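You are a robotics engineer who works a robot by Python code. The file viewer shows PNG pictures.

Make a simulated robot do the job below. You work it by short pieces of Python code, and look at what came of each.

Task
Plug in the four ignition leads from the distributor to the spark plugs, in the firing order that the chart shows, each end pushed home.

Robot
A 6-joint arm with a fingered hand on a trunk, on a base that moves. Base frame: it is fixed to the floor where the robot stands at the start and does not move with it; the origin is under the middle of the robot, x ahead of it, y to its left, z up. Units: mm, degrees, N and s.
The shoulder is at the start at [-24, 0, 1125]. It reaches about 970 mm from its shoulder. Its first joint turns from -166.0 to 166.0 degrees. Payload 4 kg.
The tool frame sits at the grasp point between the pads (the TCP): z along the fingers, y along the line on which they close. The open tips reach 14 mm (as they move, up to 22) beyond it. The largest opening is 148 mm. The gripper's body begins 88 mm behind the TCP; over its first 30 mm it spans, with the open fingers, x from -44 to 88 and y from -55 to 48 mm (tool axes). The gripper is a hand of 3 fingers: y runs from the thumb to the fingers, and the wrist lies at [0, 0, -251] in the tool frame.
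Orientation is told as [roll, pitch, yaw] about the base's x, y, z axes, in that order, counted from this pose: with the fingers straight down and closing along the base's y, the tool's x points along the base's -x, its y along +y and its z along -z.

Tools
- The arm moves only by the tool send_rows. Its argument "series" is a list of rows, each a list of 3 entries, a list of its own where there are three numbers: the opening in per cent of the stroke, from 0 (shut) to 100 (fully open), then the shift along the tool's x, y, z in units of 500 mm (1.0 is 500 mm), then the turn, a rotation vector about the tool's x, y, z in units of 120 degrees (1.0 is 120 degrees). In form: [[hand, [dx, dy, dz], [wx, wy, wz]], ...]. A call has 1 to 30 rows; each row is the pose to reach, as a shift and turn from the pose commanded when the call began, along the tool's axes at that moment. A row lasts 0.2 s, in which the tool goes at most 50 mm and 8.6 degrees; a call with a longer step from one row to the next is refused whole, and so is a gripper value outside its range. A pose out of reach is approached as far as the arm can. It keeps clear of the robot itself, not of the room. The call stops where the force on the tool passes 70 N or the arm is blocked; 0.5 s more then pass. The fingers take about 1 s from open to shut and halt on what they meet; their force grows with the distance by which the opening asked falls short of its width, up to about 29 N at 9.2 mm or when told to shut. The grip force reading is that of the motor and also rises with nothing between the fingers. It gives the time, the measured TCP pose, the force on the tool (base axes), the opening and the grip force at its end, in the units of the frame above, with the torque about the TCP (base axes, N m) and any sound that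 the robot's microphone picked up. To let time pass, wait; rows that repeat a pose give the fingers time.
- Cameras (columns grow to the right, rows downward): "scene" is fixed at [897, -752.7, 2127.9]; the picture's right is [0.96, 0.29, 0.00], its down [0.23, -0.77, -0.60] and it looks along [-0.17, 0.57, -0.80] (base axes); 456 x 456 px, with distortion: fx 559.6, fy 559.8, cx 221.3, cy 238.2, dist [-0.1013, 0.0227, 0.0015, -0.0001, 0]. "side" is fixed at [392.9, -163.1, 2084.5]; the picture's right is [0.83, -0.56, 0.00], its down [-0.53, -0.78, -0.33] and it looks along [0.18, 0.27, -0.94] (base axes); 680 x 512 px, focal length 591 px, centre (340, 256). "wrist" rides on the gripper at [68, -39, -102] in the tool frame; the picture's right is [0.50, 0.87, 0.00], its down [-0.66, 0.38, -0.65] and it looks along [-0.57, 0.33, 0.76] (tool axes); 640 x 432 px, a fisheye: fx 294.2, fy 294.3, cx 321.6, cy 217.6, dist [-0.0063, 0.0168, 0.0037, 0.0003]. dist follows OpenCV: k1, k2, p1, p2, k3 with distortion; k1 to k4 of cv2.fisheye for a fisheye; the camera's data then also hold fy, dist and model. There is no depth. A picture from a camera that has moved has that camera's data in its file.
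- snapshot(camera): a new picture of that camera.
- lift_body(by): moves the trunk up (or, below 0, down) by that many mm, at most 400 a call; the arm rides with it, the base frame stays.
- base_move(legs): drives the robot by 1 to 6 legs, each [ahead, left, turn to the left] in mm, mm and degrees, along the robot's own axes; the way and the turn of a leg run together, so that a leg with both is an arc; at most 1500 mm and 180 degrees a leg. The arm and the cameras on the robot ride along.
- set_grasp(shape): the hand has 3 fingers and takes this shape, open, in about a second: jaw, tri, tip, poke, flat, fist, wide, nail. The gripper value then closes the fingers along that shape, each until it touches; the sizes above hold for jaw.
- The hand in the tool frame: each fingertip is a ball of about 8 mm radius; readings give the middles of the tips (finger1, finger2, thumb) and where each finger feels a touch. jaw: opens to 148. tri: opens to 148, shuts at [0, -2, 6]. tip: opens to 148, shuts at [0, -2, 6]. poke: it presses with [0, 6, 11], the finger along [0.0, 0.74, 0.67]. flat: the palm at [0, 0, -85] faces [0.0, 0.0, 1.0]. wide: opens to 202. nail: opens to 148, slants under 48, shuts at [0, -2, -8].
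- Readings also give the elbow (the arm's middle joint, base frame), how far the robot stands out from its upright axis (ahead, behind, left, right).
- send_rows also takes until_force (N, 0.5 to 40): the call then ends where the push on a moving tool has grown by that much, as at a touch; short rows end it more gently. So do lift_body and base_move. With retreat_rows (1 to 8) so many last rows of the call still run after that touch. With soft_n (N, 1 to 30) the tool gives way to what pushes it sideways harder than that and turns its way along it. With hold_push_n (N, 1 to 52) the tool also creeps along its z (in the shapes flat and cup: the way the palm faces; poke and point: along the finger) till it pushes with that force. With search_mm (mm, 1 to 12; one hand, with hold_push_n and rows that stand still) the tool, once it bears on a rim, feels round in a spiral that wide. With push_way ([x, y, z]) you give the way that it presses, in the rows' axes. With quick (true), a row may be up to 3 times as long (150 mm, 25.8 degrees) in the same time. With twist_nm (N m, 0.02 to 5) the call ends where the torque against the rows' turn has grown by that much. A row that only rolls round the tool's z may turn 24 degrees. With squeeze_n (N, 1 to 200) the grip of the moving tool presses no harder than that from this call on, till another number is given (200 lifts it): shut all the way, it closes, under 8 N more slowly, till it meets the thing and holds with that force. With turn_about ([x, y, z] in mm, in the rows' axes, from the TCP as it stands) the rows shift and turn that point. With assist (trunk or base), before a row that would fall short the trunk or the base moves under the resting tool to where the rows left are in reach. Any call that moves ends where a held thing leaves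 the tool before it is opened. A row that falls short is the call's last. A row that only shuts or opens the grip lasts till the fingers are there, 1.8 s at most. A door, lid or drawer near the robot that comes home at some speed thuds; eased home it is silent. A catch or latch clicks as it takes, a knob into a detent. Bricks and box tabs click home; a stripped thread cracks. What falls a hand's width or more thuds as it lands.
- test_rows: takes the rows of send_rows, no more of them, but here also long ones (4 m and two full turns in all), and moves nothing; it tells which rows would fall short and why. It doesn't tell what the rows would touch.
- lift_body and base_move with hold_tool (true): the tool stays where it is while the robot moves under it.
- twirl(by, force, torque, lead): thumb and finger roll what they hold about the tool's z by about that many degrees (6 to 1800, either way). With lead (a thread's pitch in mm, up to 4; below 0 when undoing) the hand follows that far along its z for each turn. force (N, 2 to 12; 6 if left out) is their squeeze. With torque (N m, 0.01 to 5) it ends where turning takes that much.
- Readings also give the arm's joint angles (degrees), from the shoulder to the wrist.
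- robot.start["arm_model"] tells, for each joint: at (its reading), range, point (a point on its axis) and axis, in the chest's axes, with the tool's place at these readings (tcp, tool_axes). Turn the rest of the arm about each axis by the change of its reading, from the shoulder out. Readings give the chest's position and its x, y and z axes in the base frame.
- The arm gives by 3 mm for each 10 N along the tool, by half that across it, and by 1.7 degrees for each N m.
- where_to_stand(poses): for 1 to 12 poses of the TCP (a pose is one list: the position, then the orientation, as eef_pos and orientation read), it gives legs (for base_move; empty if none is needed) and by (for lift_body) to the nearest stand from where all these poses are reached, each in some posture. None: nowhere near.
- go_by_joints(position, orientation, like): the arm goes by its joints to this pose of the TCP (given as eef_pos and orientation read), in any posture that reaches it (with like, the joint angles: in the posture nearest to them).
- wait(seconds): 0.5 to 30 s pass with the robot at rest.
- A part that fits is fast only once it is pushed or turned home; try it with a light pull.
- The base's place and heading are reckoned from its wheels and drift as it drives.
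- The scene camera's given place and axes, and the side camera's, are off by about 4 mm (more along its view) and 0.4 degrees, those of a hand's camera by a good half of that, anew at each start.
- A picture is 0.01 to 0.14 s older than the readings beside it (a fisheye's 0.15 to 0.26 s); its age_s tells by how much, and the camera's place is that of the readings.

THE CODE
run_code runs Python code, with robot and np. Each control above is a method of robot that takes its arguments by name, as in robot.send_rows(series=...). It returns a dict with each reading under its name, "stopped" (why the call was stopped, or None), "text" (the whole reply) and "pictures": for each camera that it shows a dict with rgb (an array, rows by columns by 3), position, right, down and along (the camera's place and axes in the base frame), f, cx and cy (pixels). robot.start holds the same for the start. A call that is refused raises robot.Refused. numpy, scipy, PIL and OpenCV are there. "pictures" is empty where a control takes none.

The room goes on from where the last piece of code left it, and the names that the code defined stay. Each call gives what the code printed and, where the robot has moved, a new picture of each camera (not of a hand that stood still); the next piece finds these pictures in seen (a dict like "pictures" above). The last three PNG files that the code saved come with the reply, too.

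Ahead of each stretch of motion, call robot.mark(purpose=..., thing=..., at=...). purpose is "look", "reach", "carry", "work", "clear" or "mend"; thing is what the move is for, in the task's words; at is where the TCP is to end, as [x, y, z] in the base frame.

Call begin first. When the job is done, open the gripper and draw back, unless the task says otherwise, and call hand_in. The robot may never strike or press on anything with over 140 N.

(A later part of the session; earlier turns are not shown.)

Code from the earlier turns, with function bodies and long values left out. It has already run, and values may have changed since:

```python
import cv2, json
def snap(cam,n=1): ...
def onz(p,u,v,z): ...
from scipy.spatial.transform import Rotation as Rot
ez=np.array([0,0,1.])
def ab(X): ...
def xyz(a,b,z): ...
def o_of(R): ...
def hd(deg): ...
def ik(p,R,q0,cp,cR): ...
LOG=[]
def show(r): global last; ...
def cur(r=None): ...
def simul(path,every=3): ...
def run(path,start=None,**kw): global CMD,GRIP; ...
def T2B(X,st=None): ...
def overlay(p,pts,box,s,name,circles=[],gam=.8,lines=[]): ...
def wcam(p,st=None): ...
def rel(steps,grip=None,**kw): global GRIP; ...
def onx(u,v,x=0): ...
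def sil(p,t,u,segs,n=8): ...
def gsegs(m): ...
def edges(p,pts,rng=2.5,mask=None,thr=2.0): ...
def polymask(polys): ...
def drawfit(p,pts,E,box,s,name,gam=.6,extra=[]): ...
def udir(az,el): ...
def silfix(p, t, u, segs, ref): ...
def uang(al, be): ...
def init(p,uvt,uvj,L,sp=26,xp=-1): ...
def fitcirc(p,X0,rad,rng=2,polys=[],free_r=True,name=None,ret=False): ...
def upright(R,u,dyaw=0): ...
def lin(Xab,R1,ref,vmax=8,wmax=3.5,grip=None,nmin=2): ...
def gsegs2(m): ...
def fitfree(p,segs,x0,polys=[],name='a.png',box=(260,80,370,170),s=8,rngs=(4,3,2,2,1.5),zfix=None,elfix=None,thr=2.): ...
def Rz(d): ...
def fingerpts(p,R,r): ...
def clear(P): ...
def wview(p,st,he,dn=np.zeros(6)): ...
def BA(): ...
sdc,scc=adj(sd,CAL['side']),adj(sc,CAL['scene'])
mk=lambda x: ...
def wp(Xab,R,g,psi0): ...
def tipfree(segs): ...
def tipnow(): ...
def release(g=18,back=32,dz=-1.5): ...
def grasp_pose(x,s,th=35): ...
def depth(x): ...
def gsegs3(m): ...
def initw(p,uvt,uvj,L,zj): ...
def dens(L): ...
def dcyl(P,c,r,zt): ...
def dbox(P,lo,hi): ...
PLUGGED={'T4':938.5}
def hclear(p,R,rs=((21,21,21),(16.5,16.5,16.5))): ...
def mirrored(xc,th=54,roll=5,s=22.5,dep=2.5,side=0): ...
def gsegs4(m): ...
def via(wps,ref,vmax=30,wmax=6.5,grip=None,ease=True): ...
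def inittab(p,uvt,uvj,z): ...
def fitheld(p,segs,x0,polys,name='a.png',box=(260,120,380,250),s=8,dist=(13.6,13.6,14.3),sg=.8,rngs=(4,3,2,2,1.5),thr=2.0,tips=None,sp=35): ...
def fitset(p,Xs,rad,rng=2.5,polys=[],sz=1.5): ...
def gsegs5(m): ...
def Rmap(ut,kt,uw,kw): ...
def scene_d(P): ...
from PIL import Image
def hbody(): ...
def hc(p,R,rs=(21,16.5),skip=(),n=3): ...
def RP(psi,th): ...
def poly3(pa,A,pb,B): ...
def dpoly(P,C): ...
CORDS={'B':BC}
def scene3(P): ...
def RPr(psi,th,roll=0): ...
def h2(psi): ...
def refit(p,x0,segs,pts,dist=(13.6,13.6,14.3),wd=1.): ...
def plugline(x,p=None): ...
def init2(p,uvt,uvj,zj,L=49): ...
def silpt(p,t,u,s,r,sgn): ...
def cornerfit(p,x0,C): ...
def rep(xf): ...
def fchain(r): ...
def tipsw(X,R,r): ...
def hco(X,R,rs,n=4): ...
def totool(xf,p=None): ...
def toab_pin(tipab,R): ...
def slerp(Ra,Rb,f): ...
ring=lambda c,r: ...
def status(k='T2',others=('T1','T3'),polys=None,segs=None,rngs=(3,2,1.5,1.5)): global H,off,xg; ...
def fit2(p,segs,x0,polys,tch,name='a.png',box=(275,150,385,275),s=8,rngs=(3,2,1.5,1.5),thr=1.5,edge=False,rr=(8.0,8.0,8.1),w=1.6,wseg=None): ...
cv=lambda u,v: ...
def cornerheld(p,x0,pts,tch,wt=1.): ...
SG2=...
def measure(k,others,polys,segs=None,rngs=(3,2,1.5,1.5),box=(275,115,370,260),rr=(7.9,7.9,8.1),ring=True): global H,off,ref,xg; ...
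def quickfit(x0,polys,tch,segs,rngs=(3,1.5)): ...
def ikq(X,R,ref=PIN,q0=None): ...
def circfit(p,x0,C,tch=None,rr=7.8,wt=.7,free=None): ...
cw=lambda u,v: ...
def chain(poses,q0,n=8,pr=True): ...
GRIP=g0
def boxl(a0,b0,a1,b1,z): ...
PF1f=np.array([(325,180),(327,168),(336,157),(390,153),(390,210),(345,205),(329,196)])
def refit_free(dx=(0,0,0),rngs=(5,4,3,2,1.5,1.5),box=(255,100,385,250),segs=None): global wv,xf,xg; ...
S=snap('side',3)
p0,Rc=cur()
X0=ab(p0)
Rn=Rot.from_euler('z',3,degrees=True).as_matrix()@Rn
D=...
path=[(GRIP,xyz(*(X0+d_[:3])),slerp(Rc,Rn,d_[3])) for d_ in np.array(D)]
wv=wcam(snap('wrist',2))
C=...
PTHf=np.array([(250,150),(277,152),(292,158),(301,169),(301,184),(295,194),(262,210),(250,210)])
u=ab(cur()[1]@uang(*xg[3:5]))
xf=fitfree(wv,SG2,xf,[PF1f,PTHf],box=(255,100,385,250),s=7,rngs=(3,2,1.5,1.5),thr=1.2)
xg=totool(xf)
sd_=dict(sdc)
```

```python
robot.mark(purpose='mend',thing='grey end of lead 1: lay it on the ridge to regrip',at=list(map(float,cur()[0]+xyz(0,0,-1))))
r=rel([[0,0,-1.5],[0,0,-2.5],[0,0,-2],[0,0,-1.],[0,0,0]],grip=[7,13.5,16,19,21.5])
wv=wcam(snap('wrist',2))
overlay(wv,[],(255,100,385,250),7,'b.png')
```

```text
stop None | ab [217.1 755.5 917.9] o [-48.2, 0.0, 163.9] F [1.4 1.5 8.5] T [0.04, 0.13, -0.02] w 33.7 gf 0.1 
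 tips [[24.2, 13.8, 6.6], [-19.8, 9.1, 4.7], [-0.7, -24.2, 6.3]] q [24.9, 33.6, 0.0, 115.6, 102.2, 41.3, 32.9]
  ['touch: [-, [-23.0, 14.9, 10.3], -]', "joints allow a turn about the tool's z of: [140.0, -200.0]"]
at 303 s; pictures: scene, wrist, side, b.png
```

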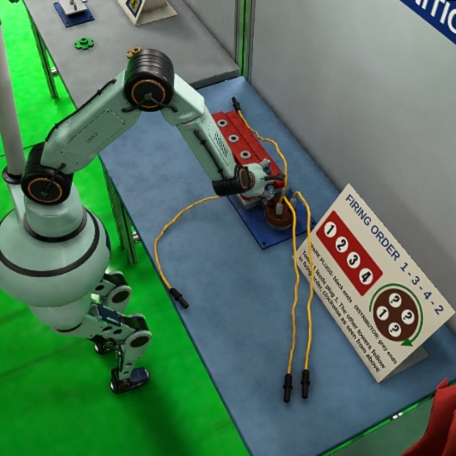

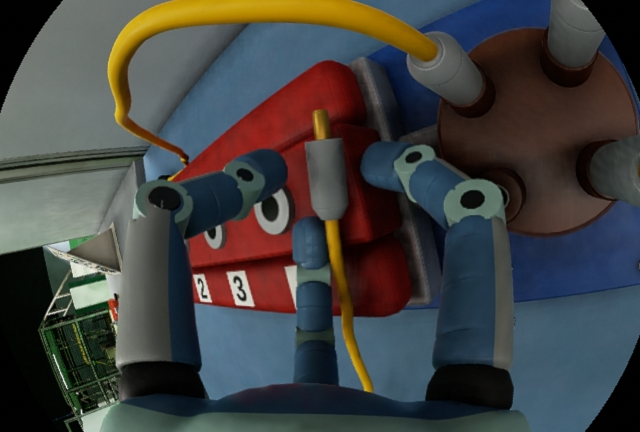

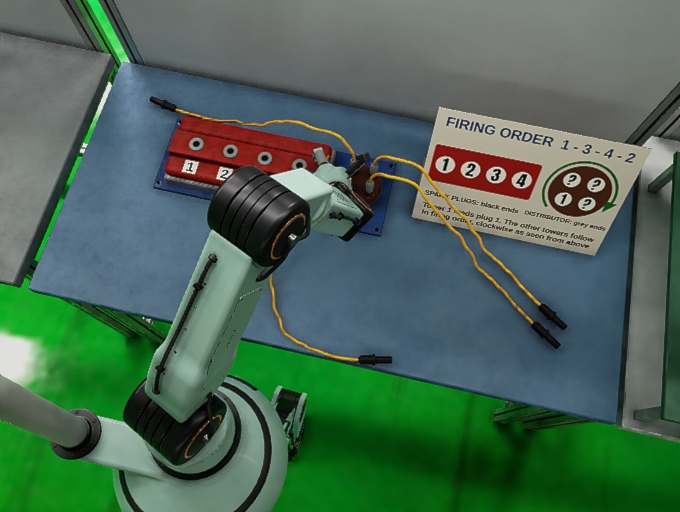

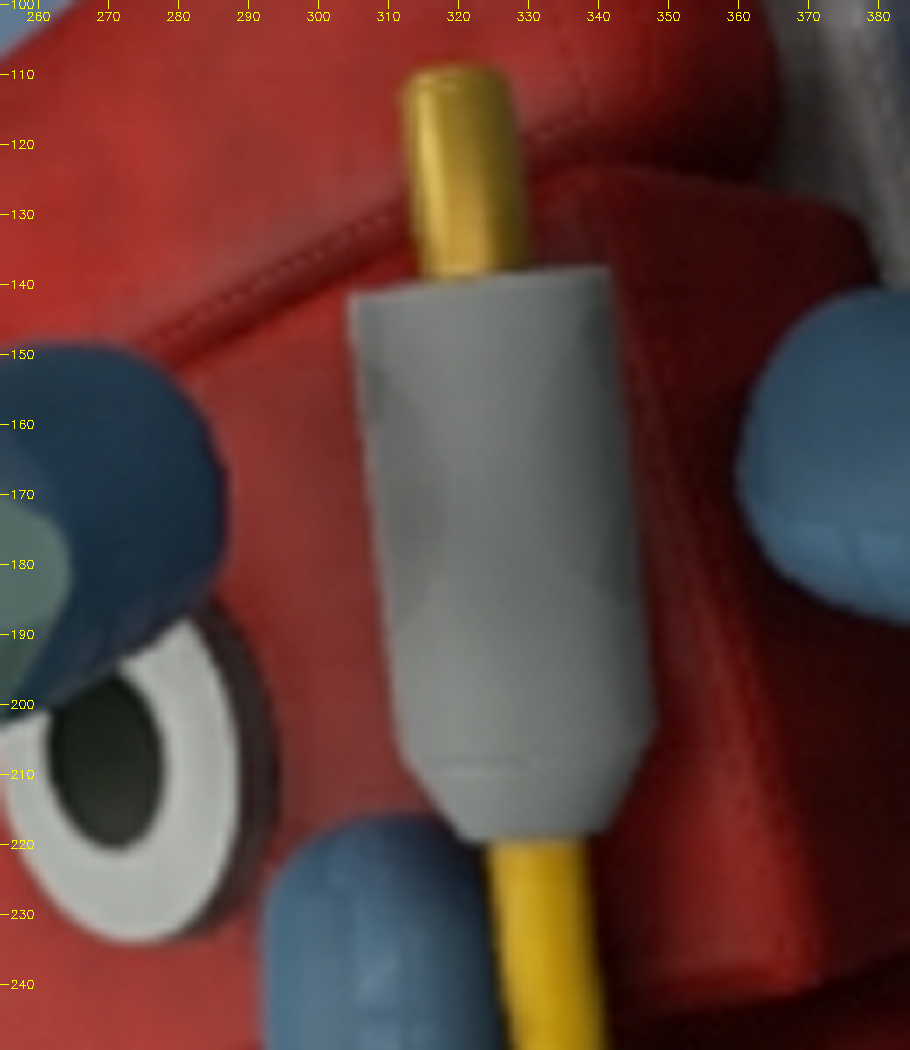

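```python
C=[(0,3.5,1,(327,110)),(0,3.5,-1,(312,112)),(13,8.5,1,(341.5,137.5)),(13,8.5,-1,(304,141.5)),(43.1,8.5,1,(348,204)),(43.1,8.5,-1,(311.5,207)),(49,5,1,(341,218)),(49,5,-1,(320,219))]
xf=cornerfit(wv,[222,795,915,85,15],C)
xf=fitfree(wv,[s for s in SG2 if s[:2]!=('rim',43.1)],xf,[],box=(255,100,385,250),s=7,rngs=(2,1.5,1.5),thr=1.2)
xg=totool(xf);print(xg);plugline(xg);depth(xg)
print(ab(T2B(np.array([-23.0, 14.9, 10.3]))))
for a in (205,220):
    for ps in (85,90,95,100,105):print(a,ps,ikq((a,765,908),RP(ps,42)),ikq((a,725,900),RP(ps,42)),ikq((a,725,900),RP(ps,55)))
```

```text
corner [228.  796.  912.4  76.4   3.4] 0.9
tip [228.8 795.8 913.3] az,el [74.8  5.5] res 0.17 103
[ 30.6 -15.6  24.4  49.7  45.8]
heading 74.8 pitch 5.5
13 [225.4 783.3 912. ]
20 [223.6 776.6 911.4]
25 [222.3 771.8 910.9]
30 [220.9 767.  910.4]
36 [219.4 761.2 909.8]
43 [217.5 754.5 909.2]
[[240.1 764.2 903.2]
 [201.4 743.2 908. ]
 [205.8 773.1 931.7]]
f1 s 28.3 above axis -5.5 side 19.8
f2 s 58.2 above axis -1.0 side -12.6
th s 26.1 above axis 19.3 side -18.2
[[198.5 741.8 899.9]]
205 85 (array([ 11.,  29.,   0., 124., 164.,  29.,  11.]), np.float64(10.0)) (array([ 13.,  28.,   0., 132., 164.,  35.,  10.]), np.float64(11.0)) (array([ 10.,  25.,   0., 124., 164.,  13.,  13.]), np.float64(0.2))
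205 90 (array([ 12.,  29.,   0., 125., 162.,  30.,  10.]), np.float64(0.0)) (array([ 13.,  28.,   0., 132., 163.,  36.,   7.]), np.float64(0.0)) (array([ 12.,  25.,   0., 124., 147.,  14.,  24.]), np.float64(0.0))
205 95 (array([ 14.,  30.,   0., 124., 151.,  31.,  14.]), np.float64(0.0)) (array([ 15.,  29.,   0., 131., 153.,  37.,  10.]), np.float64(0.0)) (array([ 13.,  26.,   0., 124., 133.,  16.,  33.]), np.float64(0.0))
205 100 (array([ 16.,  30.,   0., 123., 141.,  32.,  19.]), np.float64(0.0)) (array([ 17.,  29.,   0., 130., 144.,  37.,  14.]), np.float64(0.0)) (array([ 15.,  26.,   0., 123., 120.,  18.,  39.]), np.float64(0.0))
205 105 (array([ 18.,  31.,   0., 121., 131.,  34.,  23.]), np.float64(0.0)) (array([ 20.,  30.,   0., 128., 134.,  38.,  17.]), np.float64(0.0)) (array([ 16.,  27.,   0., 122., 110.,  20.,  44.]), np.float64(0.0))
220 85 (array([ 13.,  29.,   0., 124., 164.,  29.,  11.]), np.float64(6.1)) (array([ 14.,  28.,   0., 131., 164.,  35.,   9.]), np.float64(6.9)) (array([ 12.,  26.,   0., 124., 158.,  13.,  18.]), np.float64(0.0))
220 90 (array([ 14.,  30.,   0., 124., 158.,  30.,  11.]), np.float64(0.0)) (array([ 15.,  29.,   0., 131., 160.,  36.,   9.]), np.float64(0.0)) (array([ 14.,  26.,   0., 124., 142.,  14.,  28.]), np.float64(0.0))
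220 95 (array([ 16.,  30.,   0., 123., 148.,  31.,  16.]), np.float64(0.0)) (array([ 17.,  29.,   0., 130., 150.,  37.,  12.]), np.float64(0.0)) (array([ 15.,  26.,   0., 123., 128.,  16.,  36.]), np.float64(0.0))
220 100 (array([ 18.,  31.,   0., 122., 137.,  33.,  21.]), np.float64(0.0)) (array([ 20.,  29.,   0., 129., 140.,  37.,  15.]), np.float64(0.0)) (array([ 17.,  27.,   0., 122., 116.,  18.,  42.]), np.float64(0.0))
220 105 (array([ 20.,  31.,   0., 120., 127.,  34.,  25.]), np.float64(0.0)) (array([ 22.,  30.,   0., 127., 131.,  38.,  18.]), np.float64(0.0)) (array([ 18.,  27.,   0., 121., 106.,  21.,  46.]), np.float64(0.0))
at 303 s; pictures: a.png
```

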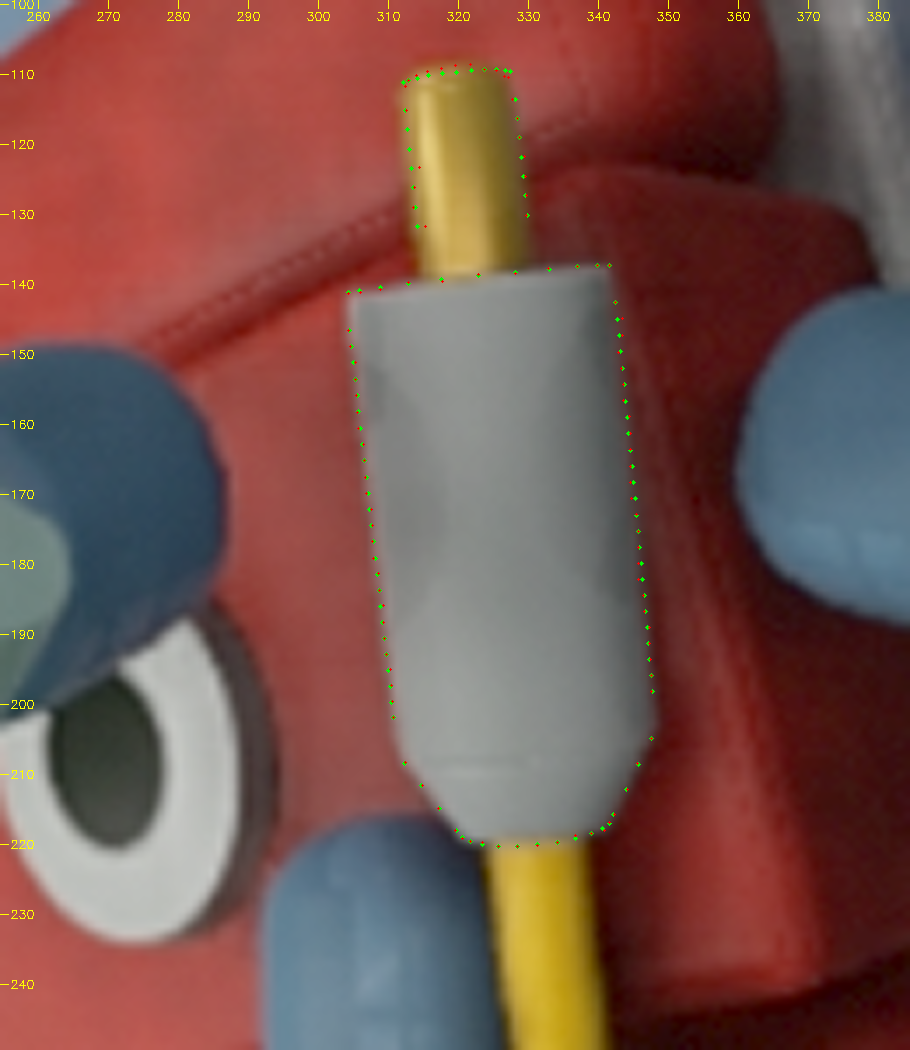

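```python
REFc=np.array([0,4.9,3.2])
for ps in (75,80,85):
    Rg=RPr(ps,38,-20);Xg=np.array([226.5,760,907.9]);pg=xyz(*Xg)-Rg@REFc
    print(ps,ikq(Xg,Rg,REFc),hc(pg,Rg,rs=(25,17),skip=('ridge',),n=4))
    for rho in (25,17):
        T=np.array([[.866*rho,.5*rho,5.5],[-.866*rho,.5*rho,5.5],[0,-rho,6]]);print(rho,ab(pg+T@Rg.T).round(1).tolist())
Rg=RPr(80,38,-20)
p0,Rc=cur();X0=ab(p0+Rc@REFc);print(X0)
path=via([(X0+[-1,0,5],slerp(Rc,Rg,.05),22),((219.5,755,912.5),slerp(Rc,Rg,.55),22),((223.5,760.5,909),Rg,22)],REFc,vmax=10,wmax=6)
simul(path,2)
t=xf[:3];u=ab(udir(*xf[3:5]))
for g,p_,R_ in path:
    T=ab(p_+np.array([[22.5,13,6],[-21.5,12,5],[0,-25,6]])@R_.T);dd=T-t;s=-dd@u
    print(np.round(s),np.linalg.norm(dd+np.outer(s,u),axis=1).round(1),T[:,2].round(1),T[0,0].round(1),hc(p_,R_,rs=(25,),skip=('ridge',),n=2))
```

```text
75 (array([ 16.,  33.,   0., 128., 161.,  43.,  32.]), np.float64(0.0)) [('cover', 6.6, [16, 9, 4]), ('cap', 14.5, [33, 19, -8]), ('T1', 19.5, [33, 19, -8]), ('block', 26.2, [33, 19, -8])]
25 [[243.0, 752.6, 893.5], [203.7, 763.2, 908.3], [239.0, 778.0, 928.4]]
17 [[238.4, 756.4, 898.9], [211.6, 763.6, 908.9], [235.7, 773.8, 922.5]]
80 (array([ 18.,  33.,   0., 126., 151.,  44.,  35.]), np.float64(0.0)) [('cover', 6.9, [16, 9, 4]), ('cap', 11.8, [33, 19, -8]), ('T1', 17.2, [33, 19, -8]), ('block', 26.3, [23, 13, 4])]
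25 [[243.5, 754.1, 893.5], [203.5, 761.1, 908.3], [237.4, 779.0, 928.4]]
17 [[238.6, 757.5, 898.9], [211.4, 762.3, 908.9], [234.5, 774.5, 922.5]]
85 (array([ 20.,  34.,   0., 125., 142.,  44.,  38.]), np.float64(0.0)) [('cover', 7.1, [16, 9, 4]), ('cap', 9.3, [33, 19, -8]), ('T1', 13.2, [41, 24, -27]), ('cordC', 26.4, [68, -39, -104])]
25 [[244.0, 755.6, 893.5], [203.5, 759.1, 908.3], [235.7, 779.9, 928.4]]
17 [[238.8, 758.5, 898.9], [211.2, 760.9, 908.9], [233.2, 775.2, 922.5]]
[217.6 754.8 912.1]
0 [216. 756. 922.] [ 25.  33.   0. 116. 103.  41.  34.] 0.0
2 [218. 756. 921.] [ 24.  33.   0. 120. 115.  41.  33.] 0.0
4 [220. 756. 919.] [ 22.  33.   0. 123. 128.  42.  32.] 0.0
6 [223. 757. 916.] [ 20.  33.   0. 125. 140.  43.  33.] 0.0
8 [225. 760. 915.] [ 18.  33.   0. 126. 150.  43.  35.] 0.0
9 [226. 761. 914.] [ 18.  33.   0. 127. 152.  43.  35.] 0.0
rows 10 max joint step 6.3
[30. 60. 25.] [17.7 13.8 30.2] [907.6 909.4 936.3] 237.9 [('T1', 11.8, [44, 26, -33]), ('cover', 13.9, [-23, 13, 4])]
[31. 59. 23.] [18.3 15.9 30.2] [907.7 911.2 937.7] 238.1 [('T1', 10.7, [44, 26, -33]), ('cover', 15.5, [23, 13, 4])]
[33. 58. 22.] [19.7 16.8 28.1] [905.7 911.  936.9] 238.8 [('T1', 8.3, [44, 26, -33]), ('cover', 13.8, [23, 13, 4])]
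[35. 56. 21.] [21.5 17.2 25.6] [903.3 910.4 935.7] 239.5 [('T1', 7.3, [44, 26, -33]), ('cover', 12.0, [23, 13, 4])]
[37. 54. 20.] [23.2 17.5 23.4] [901.  910.  934.4] 240.2 [('T1', 8.4, [44, 26, -33]), ('cover', 10.3, [23, 13, 4])]
[38. 52. 18.] [24.6 17.8 21.8] [899.1 909.9 933.3] 240.5 [('cover', 8.9, [23, 13, 4]), ('T1', 11.4, [44, 26, -33])]
[39. 49. 17.] [25.8 18.  20.7] [897.2 909.9 932.1] 240.8 [('cover', 7.7, [23, 13, 4]), ('cap', 13.8, [33, 19, -8])]
[39. 45. 15.] [26.8 18.1 20.1] [895.5 909.9 930.9] 241.0 [('cover', 6.5, [23, 13, 4]), ('cap', 14.1, [33, 19, -8])]
[38. 42. 13.] [27.5 18.1 20. ] [894.3 910.  930. ] 241.1 [('cover', 5.8, [23, 13, 4]), ('cap', 14.4, [33, 19, -8])]
[38. 41. 13.] [27.8 18.  20. ] [893.7 910.1 929.5] 241.1 [('cover', 5.4, [23, 13, 4]), ('cap', 14.6, [33, 19, -8])]
at 303 s; pictures: none, as the robot has not moved
```

```python
Rg=RPr(78,38,-20);Xg=np.array([226.8,761.3,907.9])
path=via([(X0+[-1,0,5],slerp(Rc,Rg,.05),22),((219.5,755.5,912.5),slerp(Rc,Rg,.55),22),((224,761.8,908.8),Rg,22)],REFc,vmax=10,wmax=6)
for f,g in ((.4,19.5),(.8,17),(1,14.5),(1,12),(1,7),(1,7)):
    path.append((g,xyz(*(np.array([224,761.8,908.8])*(1-f)+Xg*f))-Rg@REFc,Rg))
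robot.mark(purpose='reach',thing='grey end of lead 1',at=list(map(float,path[-1][1])))
r=run(path,squeeze_n=5)
wv=wcam(snap('wrist',2))
overlay(wv,[],(255,100,385,250),7,'b.png')
```

```text
stop None | ab [229.  760.2 911.7] o [-52.1, -19.9, 121.3] F [-1.4 -0.5  1. ] T [0.03, 0.0, -0.01] w 25.8 gf 4.1 
 tips [[13.9, 7.6, 4.1], [-14.9, 8.3, 3.8], [-0.5, -19.2, 3.9]] q [17.1, 33.2, 0.0, 126.7, 155.1, 43.6, 33.8]
  ['mean force: [-0.72, -0.1, 0.91]', 'touch: [[7.7, 7.0, 3.9], [-9.9, 7.4, 6.2], [-0.6, -14.2, 8.8]]', "joints allow a turn about the tool's z of: [140.0, -200.0]"]
at 306 s; pictures: scene, wrist, side, b.png
```

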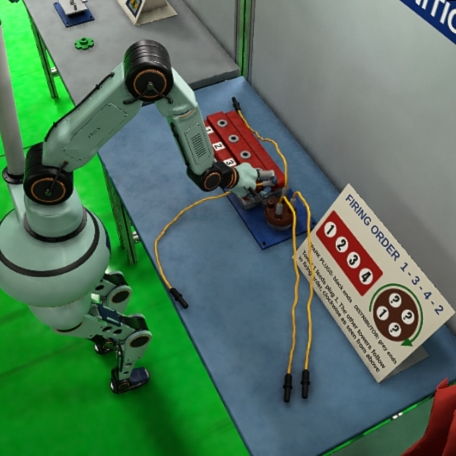

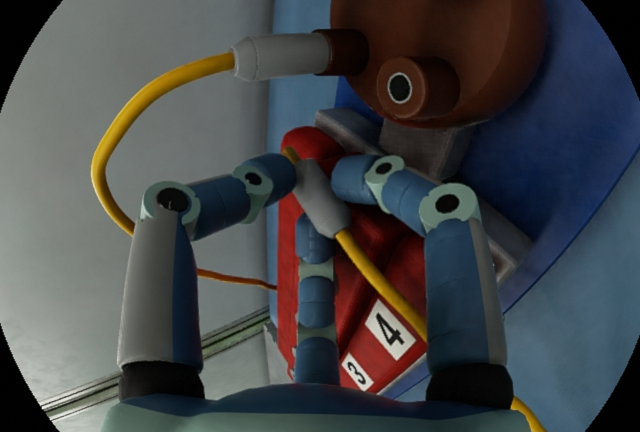

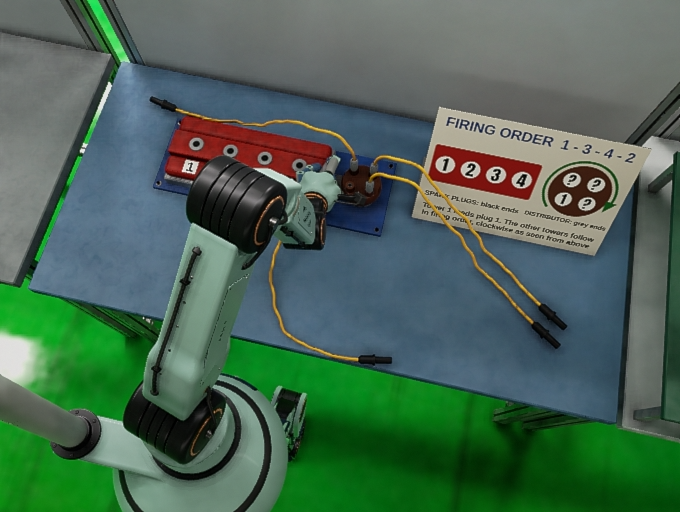

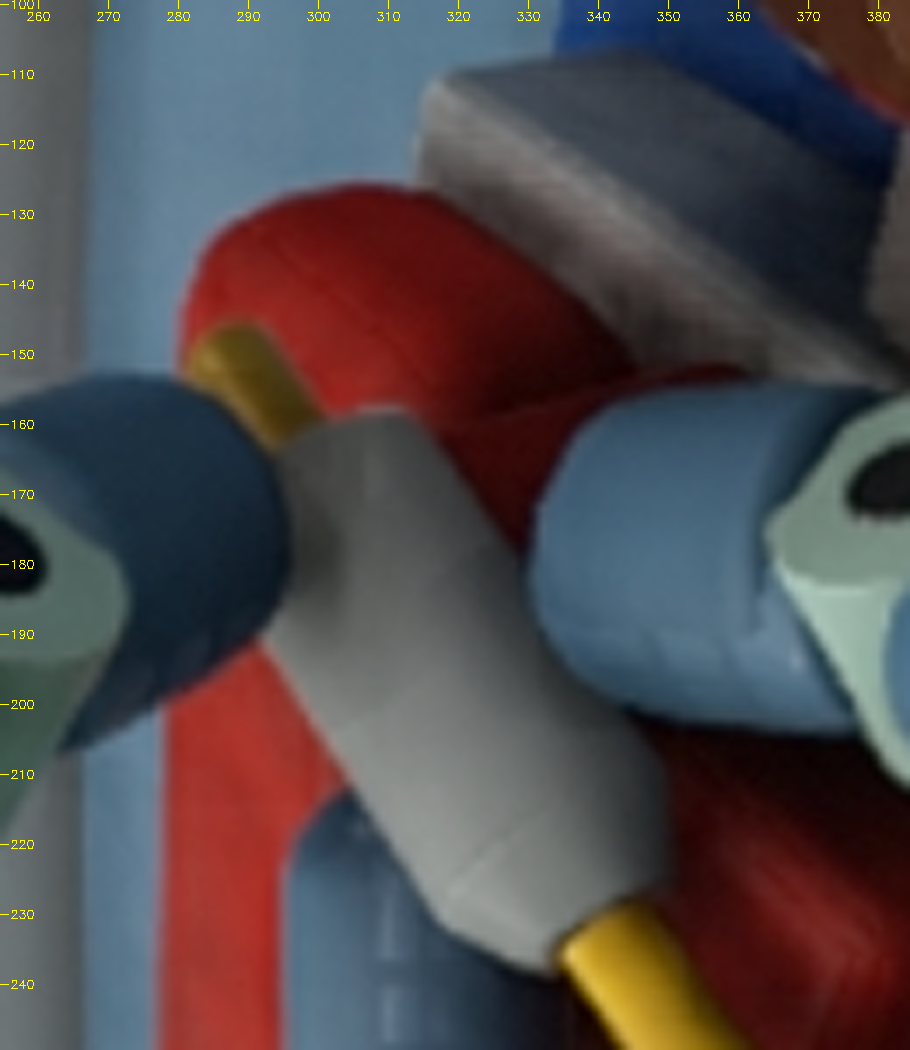

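```python
PF1f=np.array([(329,180),(331,168),(340,156),(390,152),(390,206),(347,203),(333,194)])
PTHf=np.array([(250,150),(275,151),(288,157),(297,169),(297,183),(291,192),(262,210),(250,210)])
tch=np.array(last['touch'],float)
C=[(0,3.5,1,(292,146.5)),(0,3.5,-1,(281.5,154)),(13,8.5,1,(315,159.5)),(43.1,8.5,1,(350,210)),(43.1,8.5,-1,(317,230)),(49,5,1,(350,225)),(49,5,-1,(333,238))]
xg=cornerheld(wv,np.array([2,-17,31,38,2.]),C,tch,wt=.4)
u=ab(cur()[1]@uang(*xg[3:5]))
xf=np.r_[ab(T2B(xg[:3]))[0],np.degrees(np.arctan2(u[1],u[0])),np.degrees(np.arcsin(u[2]))]
xf=fitfree(wv,SG2,xf,[PF1f,PTHf],box=(255,120,385,270),s=7,rngs=(3,2,1.5,1.5),thr=1.2)
xg=totool(xf);print(xg);plugline(xg);depth(xg)
# D cord
S=snap('side',2);sd_=dict(sdc);sd_['rgb']=S['rgb'];overlay(sd_,[],(140,80,440,220),4,'b.png',gam=.7)
S=snap('scene',2);sc_=dict(scc);sc_['rgb']=S['rgb'];overlay(sc_,[],(210,80,330,240),6,'c.png',gam=.7)
```

```text
init [  3.  -18.5  29.1  42.4   6.4] 1.3
tip [238.4 792.3 908.6] az,el [72.1  1.1] res 0.22 79
[  3.5 -18.9  27.6  41.    5.4]
heading 72.1 pitch 1.1
13 [234.4 779.9 908.4]
20 [232.2 773.3 908.2]
25 [230.7 768.5 908.1]
30 [229.1 763.8 908. ]
36 [227.3 758.  907.9]
43 [225.1 751.4 907.8]
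[[238.6 756.7 899. ]
 [211.9 761.6 908.4]
 [235.8 773.9 923.9]]
f1 s 34.0 above axis -4.6 side 13.6
f2 s 37.4 above axis -4.9 side -15.0
th s 18.0 above axis 15.8 side -2.3
at 306 s; pictures: a.png, b.png, c.png
```

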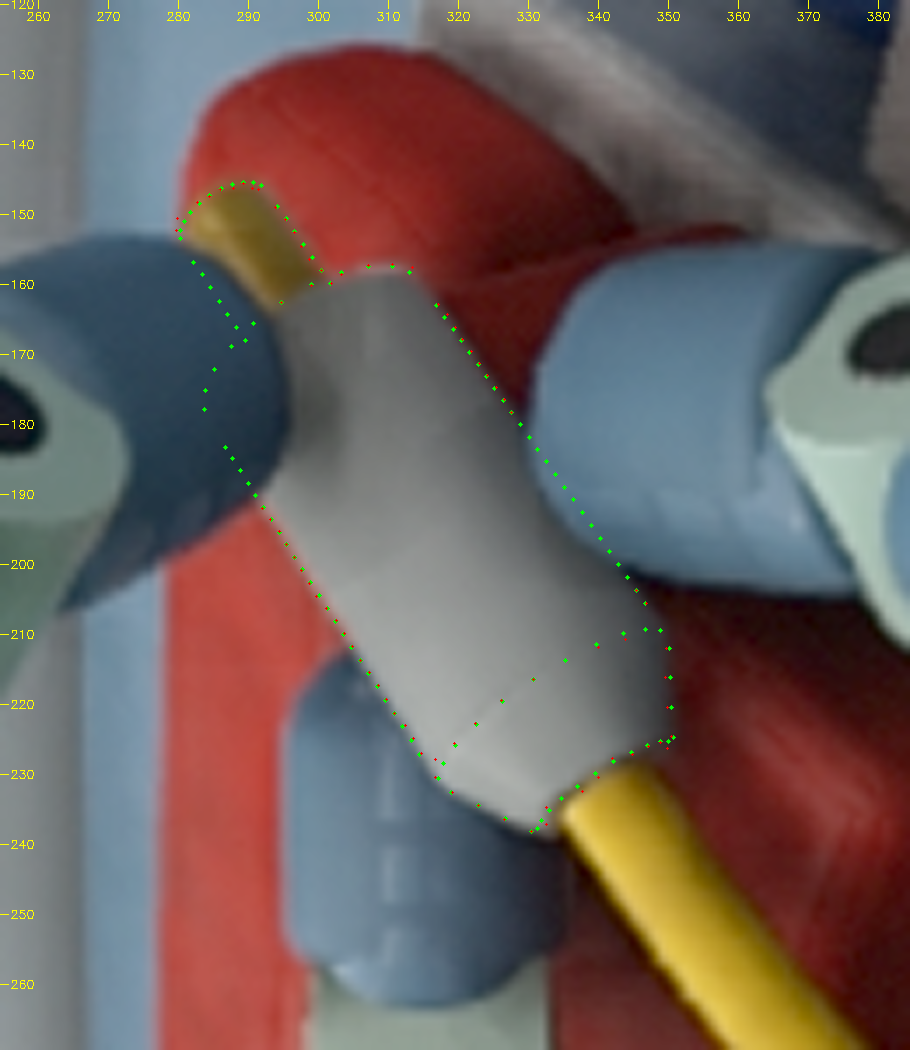

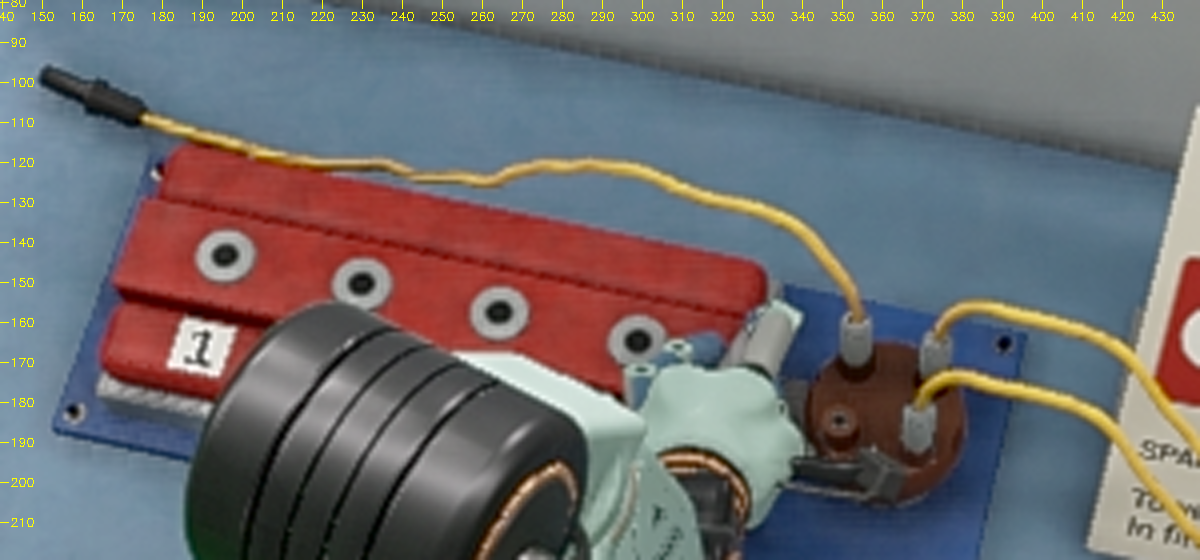

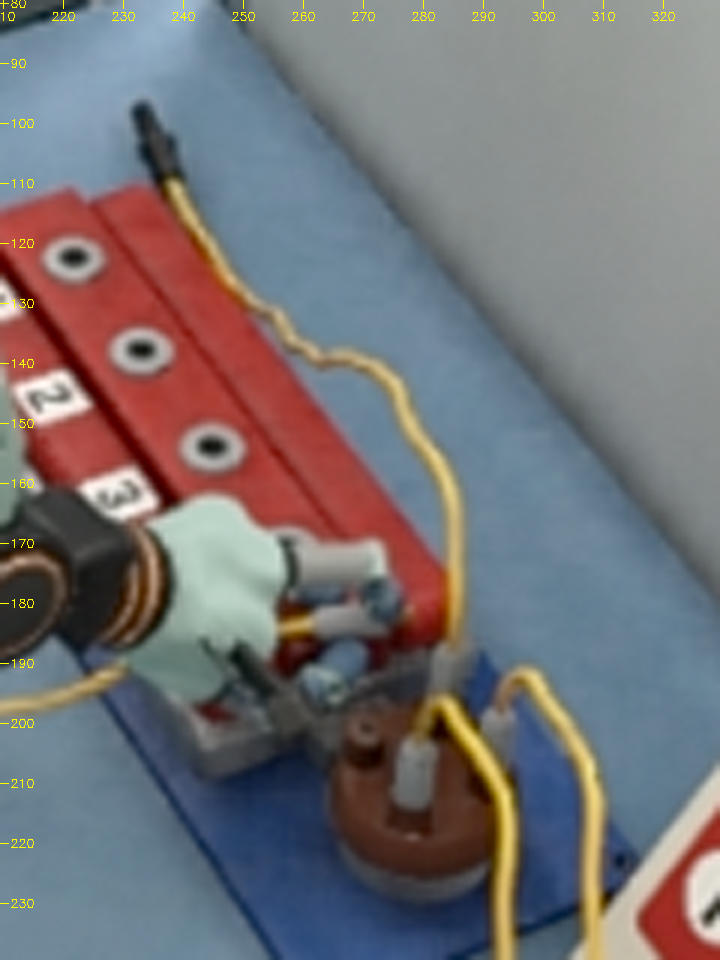

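```python
A_=[(353,157),(349,148),(341,138),(330,132),(316,128),(303,123),(288,121),(274,121),(262,124.5),(246,124),(234,121),(216,120),(200,117),(185,112.5),(176,109.5)]
B_=[(285,187),(285.5,176),(285,164),(282,156),(277,149),(275,143),(270,139.5),(263,139),(258,136),(255,132),(250,129),(244,121),(238.5,110)]
Dc=poly3(sd_,A_,sc_,B_);print(Dc.round(0))
print({k:v.round().tolist() for k,v in CORDS.items()},PLUGGED)
```

```text
[[ 287.  785.  947.    0.]
 [ 276.  790.  974.    0.]
 [ 257.  797.  995.    0.]
 [ 232.  802. 1002.    0.]
 [ 202.  800. 1009.    0.]
 [ 172.  808. 1004.    0.]
 [ 123.  850.  928.    0.]
 [  95.  837.  938.    0.]
 [  66.  833.  919.    0.]
 [  31.  825.  922.    0.]
 [ -18.  860.  861.    0.]
 [ -72.  870.  830.    0.]
 [-108.  863.  840.    0.]
 [-158.  881.  816.    0.]
 [-183.  884.  815.    0.]]
{'B': [[334.0, 784.0, 938.0], [346.0, 787.0, 965.0], [365.0, 778.0, 990.0], [383.0, 769.0, 1002.0], [424.0, 757.0, 999.0], [468.0, 735.0, 966.0], [506.0, 720.0, 925.0], [550.0, 702.0, 893.0], [595.0, 677.0, 860.0], [640.0, 650.0, 830.0]], 'C': [[334.0, 740.0, 938.0], [340.0, 740.0, 965.0], [360.0, 735.0, 992.0], [385.0, 728.0, 1002.0], [424.0, 712.0, 995.0], [468.0, 690.0, 960.0], [520.0, 655.0, 905.0], [580.0, 615.0, 850.0], [630.0, 585.0, 825.0]]} {'T4': 938.5, 'T2': 938.5, 'T3': 938.5}
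at 306 s; pictures: none, as the robot has not moved
```

```python
CORDS['D']=np.array([[289.7,784,938],[287,785,950],[276,790,974],[257,797,995],[232,802,1003],[202,803,1007],[172,812,998],[130,830,965],[95,836,938],[66,836,919],[31,840,900],[-18,858,863],[-72,868,835],[-108,872,828],[-183,882,828]],float)
def xplug(al,be,s=35.5):
    u=uang(al,be);c=np.array([0,0.,5])+np.array([0,7.7-8.2*np.cos(np.radians(al))*(1-.5*np.sin(np.radians(al))**2*2),0])
    return np.r_[c+u*(s-8.5*np.sin(np.radians(al))*.4),al,be]
print(xplug(41,5.4))
def Rup(psi,x):
    u=uang(*x[3:5]);R=RP(psi,x[3]);R=Rot.from_rotvec(np.cross(ez,hd(psi))*np.pi/2).as_matrix()@R
    return upright(R,u)
CP=np.array(last['chest position']);CR=np.array(last['chest axes']).T
for al in (10,25,40):
    x=xplug(al,3);q=np.array([25,30,0,100,90,40,40.])
    for ps in range(120,300,15):
        R=Rup(ps,x);pt_=xyz(289.7,740,890)-R@x[:3];q,e=ik(pt_,R,q,CP,CR)
        print(al,ps,q.round(),round(e,1),hc(pt_,R,rs=(17,),skip=('T1',),n=2),hc(pt_,R,rs=(21,),skip=('T1',),n=1))
```

```text
[  3.1 -17.6  30.   41.    5.4]
10 120 [ 15.  42.   0.  75.  -3.  65. 137.] 0.0 [('cordD', -7.6, [0, -44, -58]), ('cordC', -4.3, [43, 25, -38])] [('bootT2', -7.9, [30, 17, -8])]
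10 135 [ 14.  41.   0.  77.  -6.  63. 124.] 0.0 [('bootT2', 0.2, [26, 15, -8]), ('cordD', 2.9, [0, -41, -68])] [('bootT2', -2.2, [30, 17, -8])]
10 150 [ 13.  40.   0.  80.  -8.  59. 112.] 0.0 [('bootT2', 7.3, [26, 15, -8]), ('cordB', 10.8, [43, 25, -38])] [('bootT2', 6.3, [30, 17, -8])]
10 165 [ 13.  38.   0.  83. -10.  56.  99.] 0.0 [('cordD', 10.0, [68, -39, -104]), ('bootT3', 10.6, [26, 15, -8])] [('cordD', 10.0, [68, -39, -104])]
10 180 [ 13.  37.   0.  86. -11.  52.  85.] 0.0 [('cordD', -3.7, [68, -39, -104]), ('bootT3', 3.1, [26, 15, -8])] [('cordD', -3.7, [68, -39, -104])]
10 195 [ 13.  35.   0.  89. -12.  47.  71.] 0.0 [('cordD', -7.7, [68, -39, -104]), ('bootT3', -2.7, [26, 15, -8])] [('cordD', -7.7, [68, -39, -104])]
10 210 [ 13.  34.   0.  92. -11.  43.  56.] 0.0 [('cordD', -10.1, [43, 25, -38]), ('bootT3', -4.0, [26, 15, -8])] [('cordD', -11.0, [42, 24, -33])]
10 225 [14. 32.  0. 94. -9. 40. 39.] 0.0 [('cordD', -4.2, [43, 25, -38]), ('bootT3', 0.4, [26, 15, -8])] [('cordD', -4.6, [45, 26, -38])]
10 240 [15. 31.  0. 96. -6. 37. 21.] 0.0 [('cordC', -2.1, [-43, 25, -38]), ('bootT2', -2.0, [-26, 15, -8])] [('bootT2', -4.9, [-30, 17, -8])]
10 255 [16. 31.  0. 97. -2. 35.  1.] 0.0 [('cordC', -1.1, [-43, 25, -38]), ('bootT2', -0.7, [-26, 15, -8])] [('bootT2', -3.3, [-30, 17, -8])]
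10 270 [ 17.  31.   0.  98.   4.  34. -19.] 0.0 [('bootT2', 4.4, [-26, 15, -8]), ('cordC', 7.8, [-39, 23, -33])] [('bootT2', 3.2, [-30, 17, -8])]
10 285 [ 19.  31.   0.  97.   9.  35. -40.] 0.0 [('bootT2', 11.4, [-26, 15, -8]), ('bootT3', 14.9, [-26, 15, -8])] [('bootT2', 11.4, [-30, 17, -8])]
25 120 [ 11.  52.   0.  59. -12.  83. 143.] 0.0 [('cordD', -8.9, [-19, -33, -98]), ('bootT2', 0.4, [26, 15, -8])] [('cordD', -8.9, [-19, -33, -98])]
25 135 [  9.  48.   0.  66. -17.  77. 133.] 0.0 [('cordD', -11.1, [0, -38, -98]), ('bootT2', 6.2, [26, 15, -8])] [('cordD', -11.1, [0, -38, -98])]
25 150 [  8.  45.   0.  73. -22.  69. 123.] 0.0 [('cordD', -9.7, [19, -33, -98]), ('bootT3', 12.4, [28, 16, -17])] [('cordD', -9.7, [19, -33, -98])]
25 165 [  6.  41.   0.  81. -27.  61. 114.] 0.0 [('cordD', -4.8, [55, -32, -112]), ('bootT3', 5.7, [26, 15, -8])] [('cordD', -4.8, [55, -32, -112])]
25 180 [  6.  37.   0.  89. -32.  52. 105.] 0.0 [('cordD', -15.8, [55, -32, -112]), ('bootT3', 0.1, [26, 15, -8])] [('cordD', -15.8, [55, -32, -112])]
25 195 [  6.  34.   0.  96. -36.  42.  96.] 0.0 [('cordD', -8.6, [43, 25, -38]), ('bootT3', -2.1, [26, 15, -8])] [('cordD', -9.5, [45, 26, -38])]
25 210 [  8.  31.   0. 102. -40.  33.  85.] 0.0 [('cordD', -2.1, [43, 25, -38]), ('bootT3', 0.5, [26, 15, -8])] [('cordD', -3.8, [45, 26, -38])]
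25 225 [ 10.  28.   0. 107. -41.  24.  72.] 0.0 [('bootT3', 6.3, [26, 15, -8]), ('bootT2', 7.4, [-26, 15, -8])] [('bootT3', 4.3, [30, 17, -8])]
25 240 [ 13.  27.   0. 110. -35.  15.  50.] 0.0 [('bootT2', 2.4, [-26, 15, -8]), ('cordC', 7.3, [-26, 15, -8])] [('bootT2', -0.2, [-30, 17, -8])]
25 255 [ 16.  26.   0. 112.  -5.  10.   4.] 0.0 [('bootT2', 0.4, [-26, 15, -8]), ('cordC', 2.5, [-43, 25, -38])] [('bootT2', -2.1, [-30, 17, -8])]
25 270 [ 20.  26.   0. 112.  37.  13. -53.] 0.0 [('cordC', 0.7, [-43, 25, -38]), ('bootT2', 2.3, [-26, 15, -8])] [('cordC', -0.5, [-42, 24, -33])]
25 285 [ 23.  28.   0. 109.  49.  20. -81.] 0.0 [('cordC', 7.1, [-43, 25, -38]), ('bootT2', 7.2, [-26, 15, -8])] [('bootT2', 6.8, [-30, 17, -8])]
40 120 [  8.  66.   0.  36. -21. 104. 143.] 0.0 [('cordD', -7.3, [-33, -19, -112]), ('bootT3', 4.5, [0, -30, -8])] [('cordD', -7.3, [-33, -19, -112])]
40 135 [  5.  58.   0.  52. -27.  92. 136.] 0.0 [('cordD', -6.9, [-18, -31, -128]), ('bootT3', 10.6, [28, 16, -17])] [('cordD', -6.9, [-18, -31, -128])]
40 150 [  3.  52.   0.  66. -33.  80. 130.] 0.0 [('cordD', -6.8, [0, -36, -128]), ('bootT3', 4.5, [28, 16, -17])] [('cordD', -6.8, [0, -36, -128])]
40 165 [  1.  46.   0.  79. -41.  69. 126.] 0.0 [('cordD', -9.7, [31, -18, -128]), ('bootT3', 1.0, [26, 15, -8])] [('cordD', -9.7, [31, -18, -128])]
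40 180 [  0.  40.   0.  90. -50.  58. 123.] 0.0 [('cordD', -10.2, [43, 25, -38]), ('bootT3', -1.4, [26, 15, -8])] [('cordD', -12.4, [45, 26, -38])]
40 195 [  0.  36.   0. 101. -61.  46. 122.] 0.0 [('cordD', 0.4, [43, 25, -38]), ('bootT3', 0.6, [26, 15, -8])] [('bootT3', -2.9, [30, 17, -8])]
40 210 [  2.  31.   0. 110. -76.  36. 124.] 0.0 [('bootT3', 6.0, [26, 15, -8]), ('cordD', 10.9, [26, 15, -8])] [('bootT3', 3.3, [30, 17, -8])]
40 225 [  5.  28.   0. 117. -98.  26. 131.] 0.0 [('bootT3', 12.8, [26, 15, -8]), ('bootT2', 13.6, [-26, 15, -8])] [('bootT3', 10.7, [20, 11, 4])]
40 240 [  10.   26.    0.  122. -131.   19.  148.] 0.0 [('bootT2', 7.4, [-26, 15, -8]), ('cordC', 12.4, [-26, 15, -8])] [('bootT2', 5.0, [-30, 17, -8])]
40 255 [  14.   26.    0.  123. -164.   16.  165.] 9.2 [('bootT2', 2.7, [-26, 15, -8]), ('cordC', 7.7, [-26, 15, -8])] [('bootT2', -0.2, [-30, 17, -8])]
40 270 [  15.   25.    0.  120. -164.   10.  153.] 40.3 [('bootT2', 0.8, [-26, 15, -8]), ('cordC', 2.9, [-43, 25, -38])] [('bootT2', -1.5, [-30, 17, -8])]
40 285 [ 27.  28.   0. 118. -74. -27.  39.] 0.0 [('cordC', -3.0, [-43, 25, -38]), ('bootT2', 2.7, [-26, 15, -8])] [('cordC', -3.7, [-45, 26, -38])]
at 306 s; pictures: none, as the robot has not moved
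```

```python
HB=np.vstack([hbody(),[[0,0,-125,38],[0,0,-150,36],[0,0,-180,36],[0,0,-215,40],[0,0,-250,48]]])
def Rpp(psi,pitch,x,roll=0):
    "plug heading psi, nose down by pitch, thumb on top"
    u=uang(*x[3:5]);k=np.array([0,-u[2],u[1]]);k/=np.linalg.norm(k);T=np.stack([u,k,np.cross(u,k)],1)
    U=udir(psi,-pitch);K=udir(psi,90-pitch);K=Rot.from_rotvec(U*np.radians(roll)).as_matrix()@K
    return np.stack([U,K,np.cross(U,K)],1)@T.T
def chkpath(path,rs=(17,),skip=(),every=2):
    q=np.array(last['joint angles']);cp=np.array(last['chest position']);cR=np.array(last['chest axes']).T;mx=0
    for i,(g,p,R) in enumerate(path):
        q2,e=ik(p,R,q,cp,cR);mx=max(mx,abs(q2-q).max());q=q2
        if i%every==0 or i==len(path)-1 or e>.5:print(i,ab(p).round(),q.round(),round(e,1),[(k,d) for k,d,_ in hc(p,R,rs=rs,skip=skip,n=2)])
    print('rows',len(path),'max joint step',round(mx,1))
PC=xg[:3]-35*uang(*xg[3:5]);p0,Rc=cur();X0=ab(p0+Rc@PC);print(X0,PC)
wps=[(X0+[1.5,0,10],Rc),((233,748,936),Rpp(95,20,xg,8)),((240,735,950),Rpp(130,42,xg)),((255,725,955),Rpp(180,58,xg))]
pathA=via(wps,PC,vmax=25,wmax=7.5)
full=via(wps+[((280,733,952),Rpp(213,80,xg)),((289.7,740,944),Rpp(220,90,xg))],PC,vmax=25,wmax=7.5)
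chkpath(full,skip=('ridge','cover'))
```

```text
[227.6 759.  907.9] [0.2 4.  1.3]
0 [230. 760. 921.] [ 18.  32.   0. 127. 154.  43.  35.] 0.0 [('cap', 20.3), ('T1', 20.3)]
2 [232. 758. 932.] [ 20.  28.   0. 121. 126.  28.  51.] 0.0 [('cordD', 17.2), ('T1', 21.0)]
4 [233. 752. 937.] [ 20.  27.   0. 114.  81.  24.  86.] 0.0 [('cordD', 11.8), ('T1', 25.1)]
6 [234. 748. 943.] [ 20.  27.   0. 106.  48.  30. 107.] 0.0 [('cordD', 10.2), ('T1', 31.1)]
8 [235. 744. 947.] [ 19.  29.   0. 100.  30.  38. 114.] 0.0 [('cordD', 11.9), ('bootT3', 32.4)]
10 [236. 739. 951.] [ 17.  31.   0.  93.  18.  47. 114.] 0.0 [('cordD', 16.2), ('bootT3', 31.3)]
12 [239. 735. 953.] [ 15.  32.   0.  89.   9.  52. 109.] 0.0 [('cordD', 25.3), ('bootT3', 30.5)]
14 [242. 731. 954.] [ 13.  32.   0.  88.   3.  54. 101.] 0.0 [('cordD', 20.5), ('bootT3', 30.9)]
16 [246. 727. 955.] [11. 32.  0. 88. -4. 55. 93.] 0.0 [('cordD', 15.0), ('bootT3', 31.6)]
18 [251. 725. 956.] [  9.  32.   0.  89. -10.  54.  84.] 0.0 [('cordD', 9.9), ('bootT3', 31.5)]
20 [259. 725. 955.] [  7.  30.   0.  96. -23.  47.  85.] 0.0 [('cordD', 9.9), ('bootT3', 30.9)]
22 [269. 728. 953.] [  5.  28.   0. 102. -39.  39.  89.] 0.0 [('cordD', 10.9), ('bootT3', 26.4)]
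24 [280. 732. 949.] [  4.  27.   0. 110. -64.  32. 104.] 0.0 [('cordD', 13.7), ('bootT3', 18.7)]
26 [287. 737. 942.] [  3.  28.   0. 114. -84.  32. 121.] 0.0 [('bootT3', 11.5), ('cordD', 12.6)]
rows 27 max joint step 23.8
at 306 s; pictures: none, as the robot has not moved
```

```python
wps=[(X0+[1.5,0,10],slerp(Rc,Rpp(98,8,xg,12),.1)),((232,750,934),Rpp(98,8,xg,12)),((238,738,948),Rpp(135,34,xg,3)),((255,725,955),Rpp(180,58,xg))]
pathA=[(GRIP,p0,Rc)]+via(wps,PC,vmax=25,wmax=7)
chkpath(pathA,skip=('ridge','cover'),every=4)
S0_=snap('side',2)['rgb']
robot.mark(purpose='carry',thing='grey end of lead 1',at=list(map(float,pathA[-1][1])))
r=run(pathA,squeeze_n=9)
wv=wcam(snap('wrist',1))
overlay(wv,[],(255,120,385,270),7,'a.png')
S1_=snap('side',1)['rgb']
Image.fromarray(cv2.resize(np.vstack([S0_[300:385,250:420],S1_[300:385,250:420]]),None,fx=6,fy=6,interpolation=cv2.INTER_CUBIC)).save('b.png')
```

```text
0 [229. 760. 912.] [ 17.  33.   0. 127. 155.  44.  34.] 0.0 [('cap', 16.6), ('T1', 20.7)]
4 [232. 754. 935.] [ 23.  29.   0. 119. 111.  34.  54.] 0.0 [('cordC', 19.3), ('cordD', 19.9)]
8 [233. 747. 944.] [ 23.  29.   0. 106.  59.  36.  85.] 0.0 [('cordD', 17.1), ('bootT2', 29.3)]
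12 [235. 741. 950.] [19. 32.  0. 92. 26. 50. 98.] 0.0 [('cordD', 19.7), ('bootT3', 26.7)]
16 [241. 733. 954.] [14. 33.  0. 88.  7. 54. 93.] 0.0 [('cordD', 15.4), ('bootT3', 28.2)]
20 [250. 725. 956.] [10. 32.  0. 89. -9. 55. 85.] 0.0 [('cordD', 10.0), ('bootT3', 31.2)]
21 [251. 725. 956.] [  9.  32.   0.  89. -10.  54.  84.] 0.0 [('cordD', 9.9), ('bootT3', 31.5)]
rows 22 max joint step 13.9
stop None | ab [250.8 724.  955.8] o [9.0, -4.8, -134.0] F [-0.4 -0.3  0.7] T [0.03, 0.01, -0.05] w 20.2 gf 6.3 
 tips [[10.6, 6.9, 3.9], [-13.7, 7.6, 5.0], [-0.6, -15.7, 4.5]] q [9.4, 32.2, 0.0, 89.0, -10.4, 54.6, 84.6]
  ['touch: [[5.7, 4.8, 4.6], [-8.3, 5.0, 2.8], [-1.3, -10.2, 6.7]]', "joints allow a turn about the tool's z of: [80.0, -250.0]"]
at 313 s; pictures: scene, wrist, side, a.png, b.png
```

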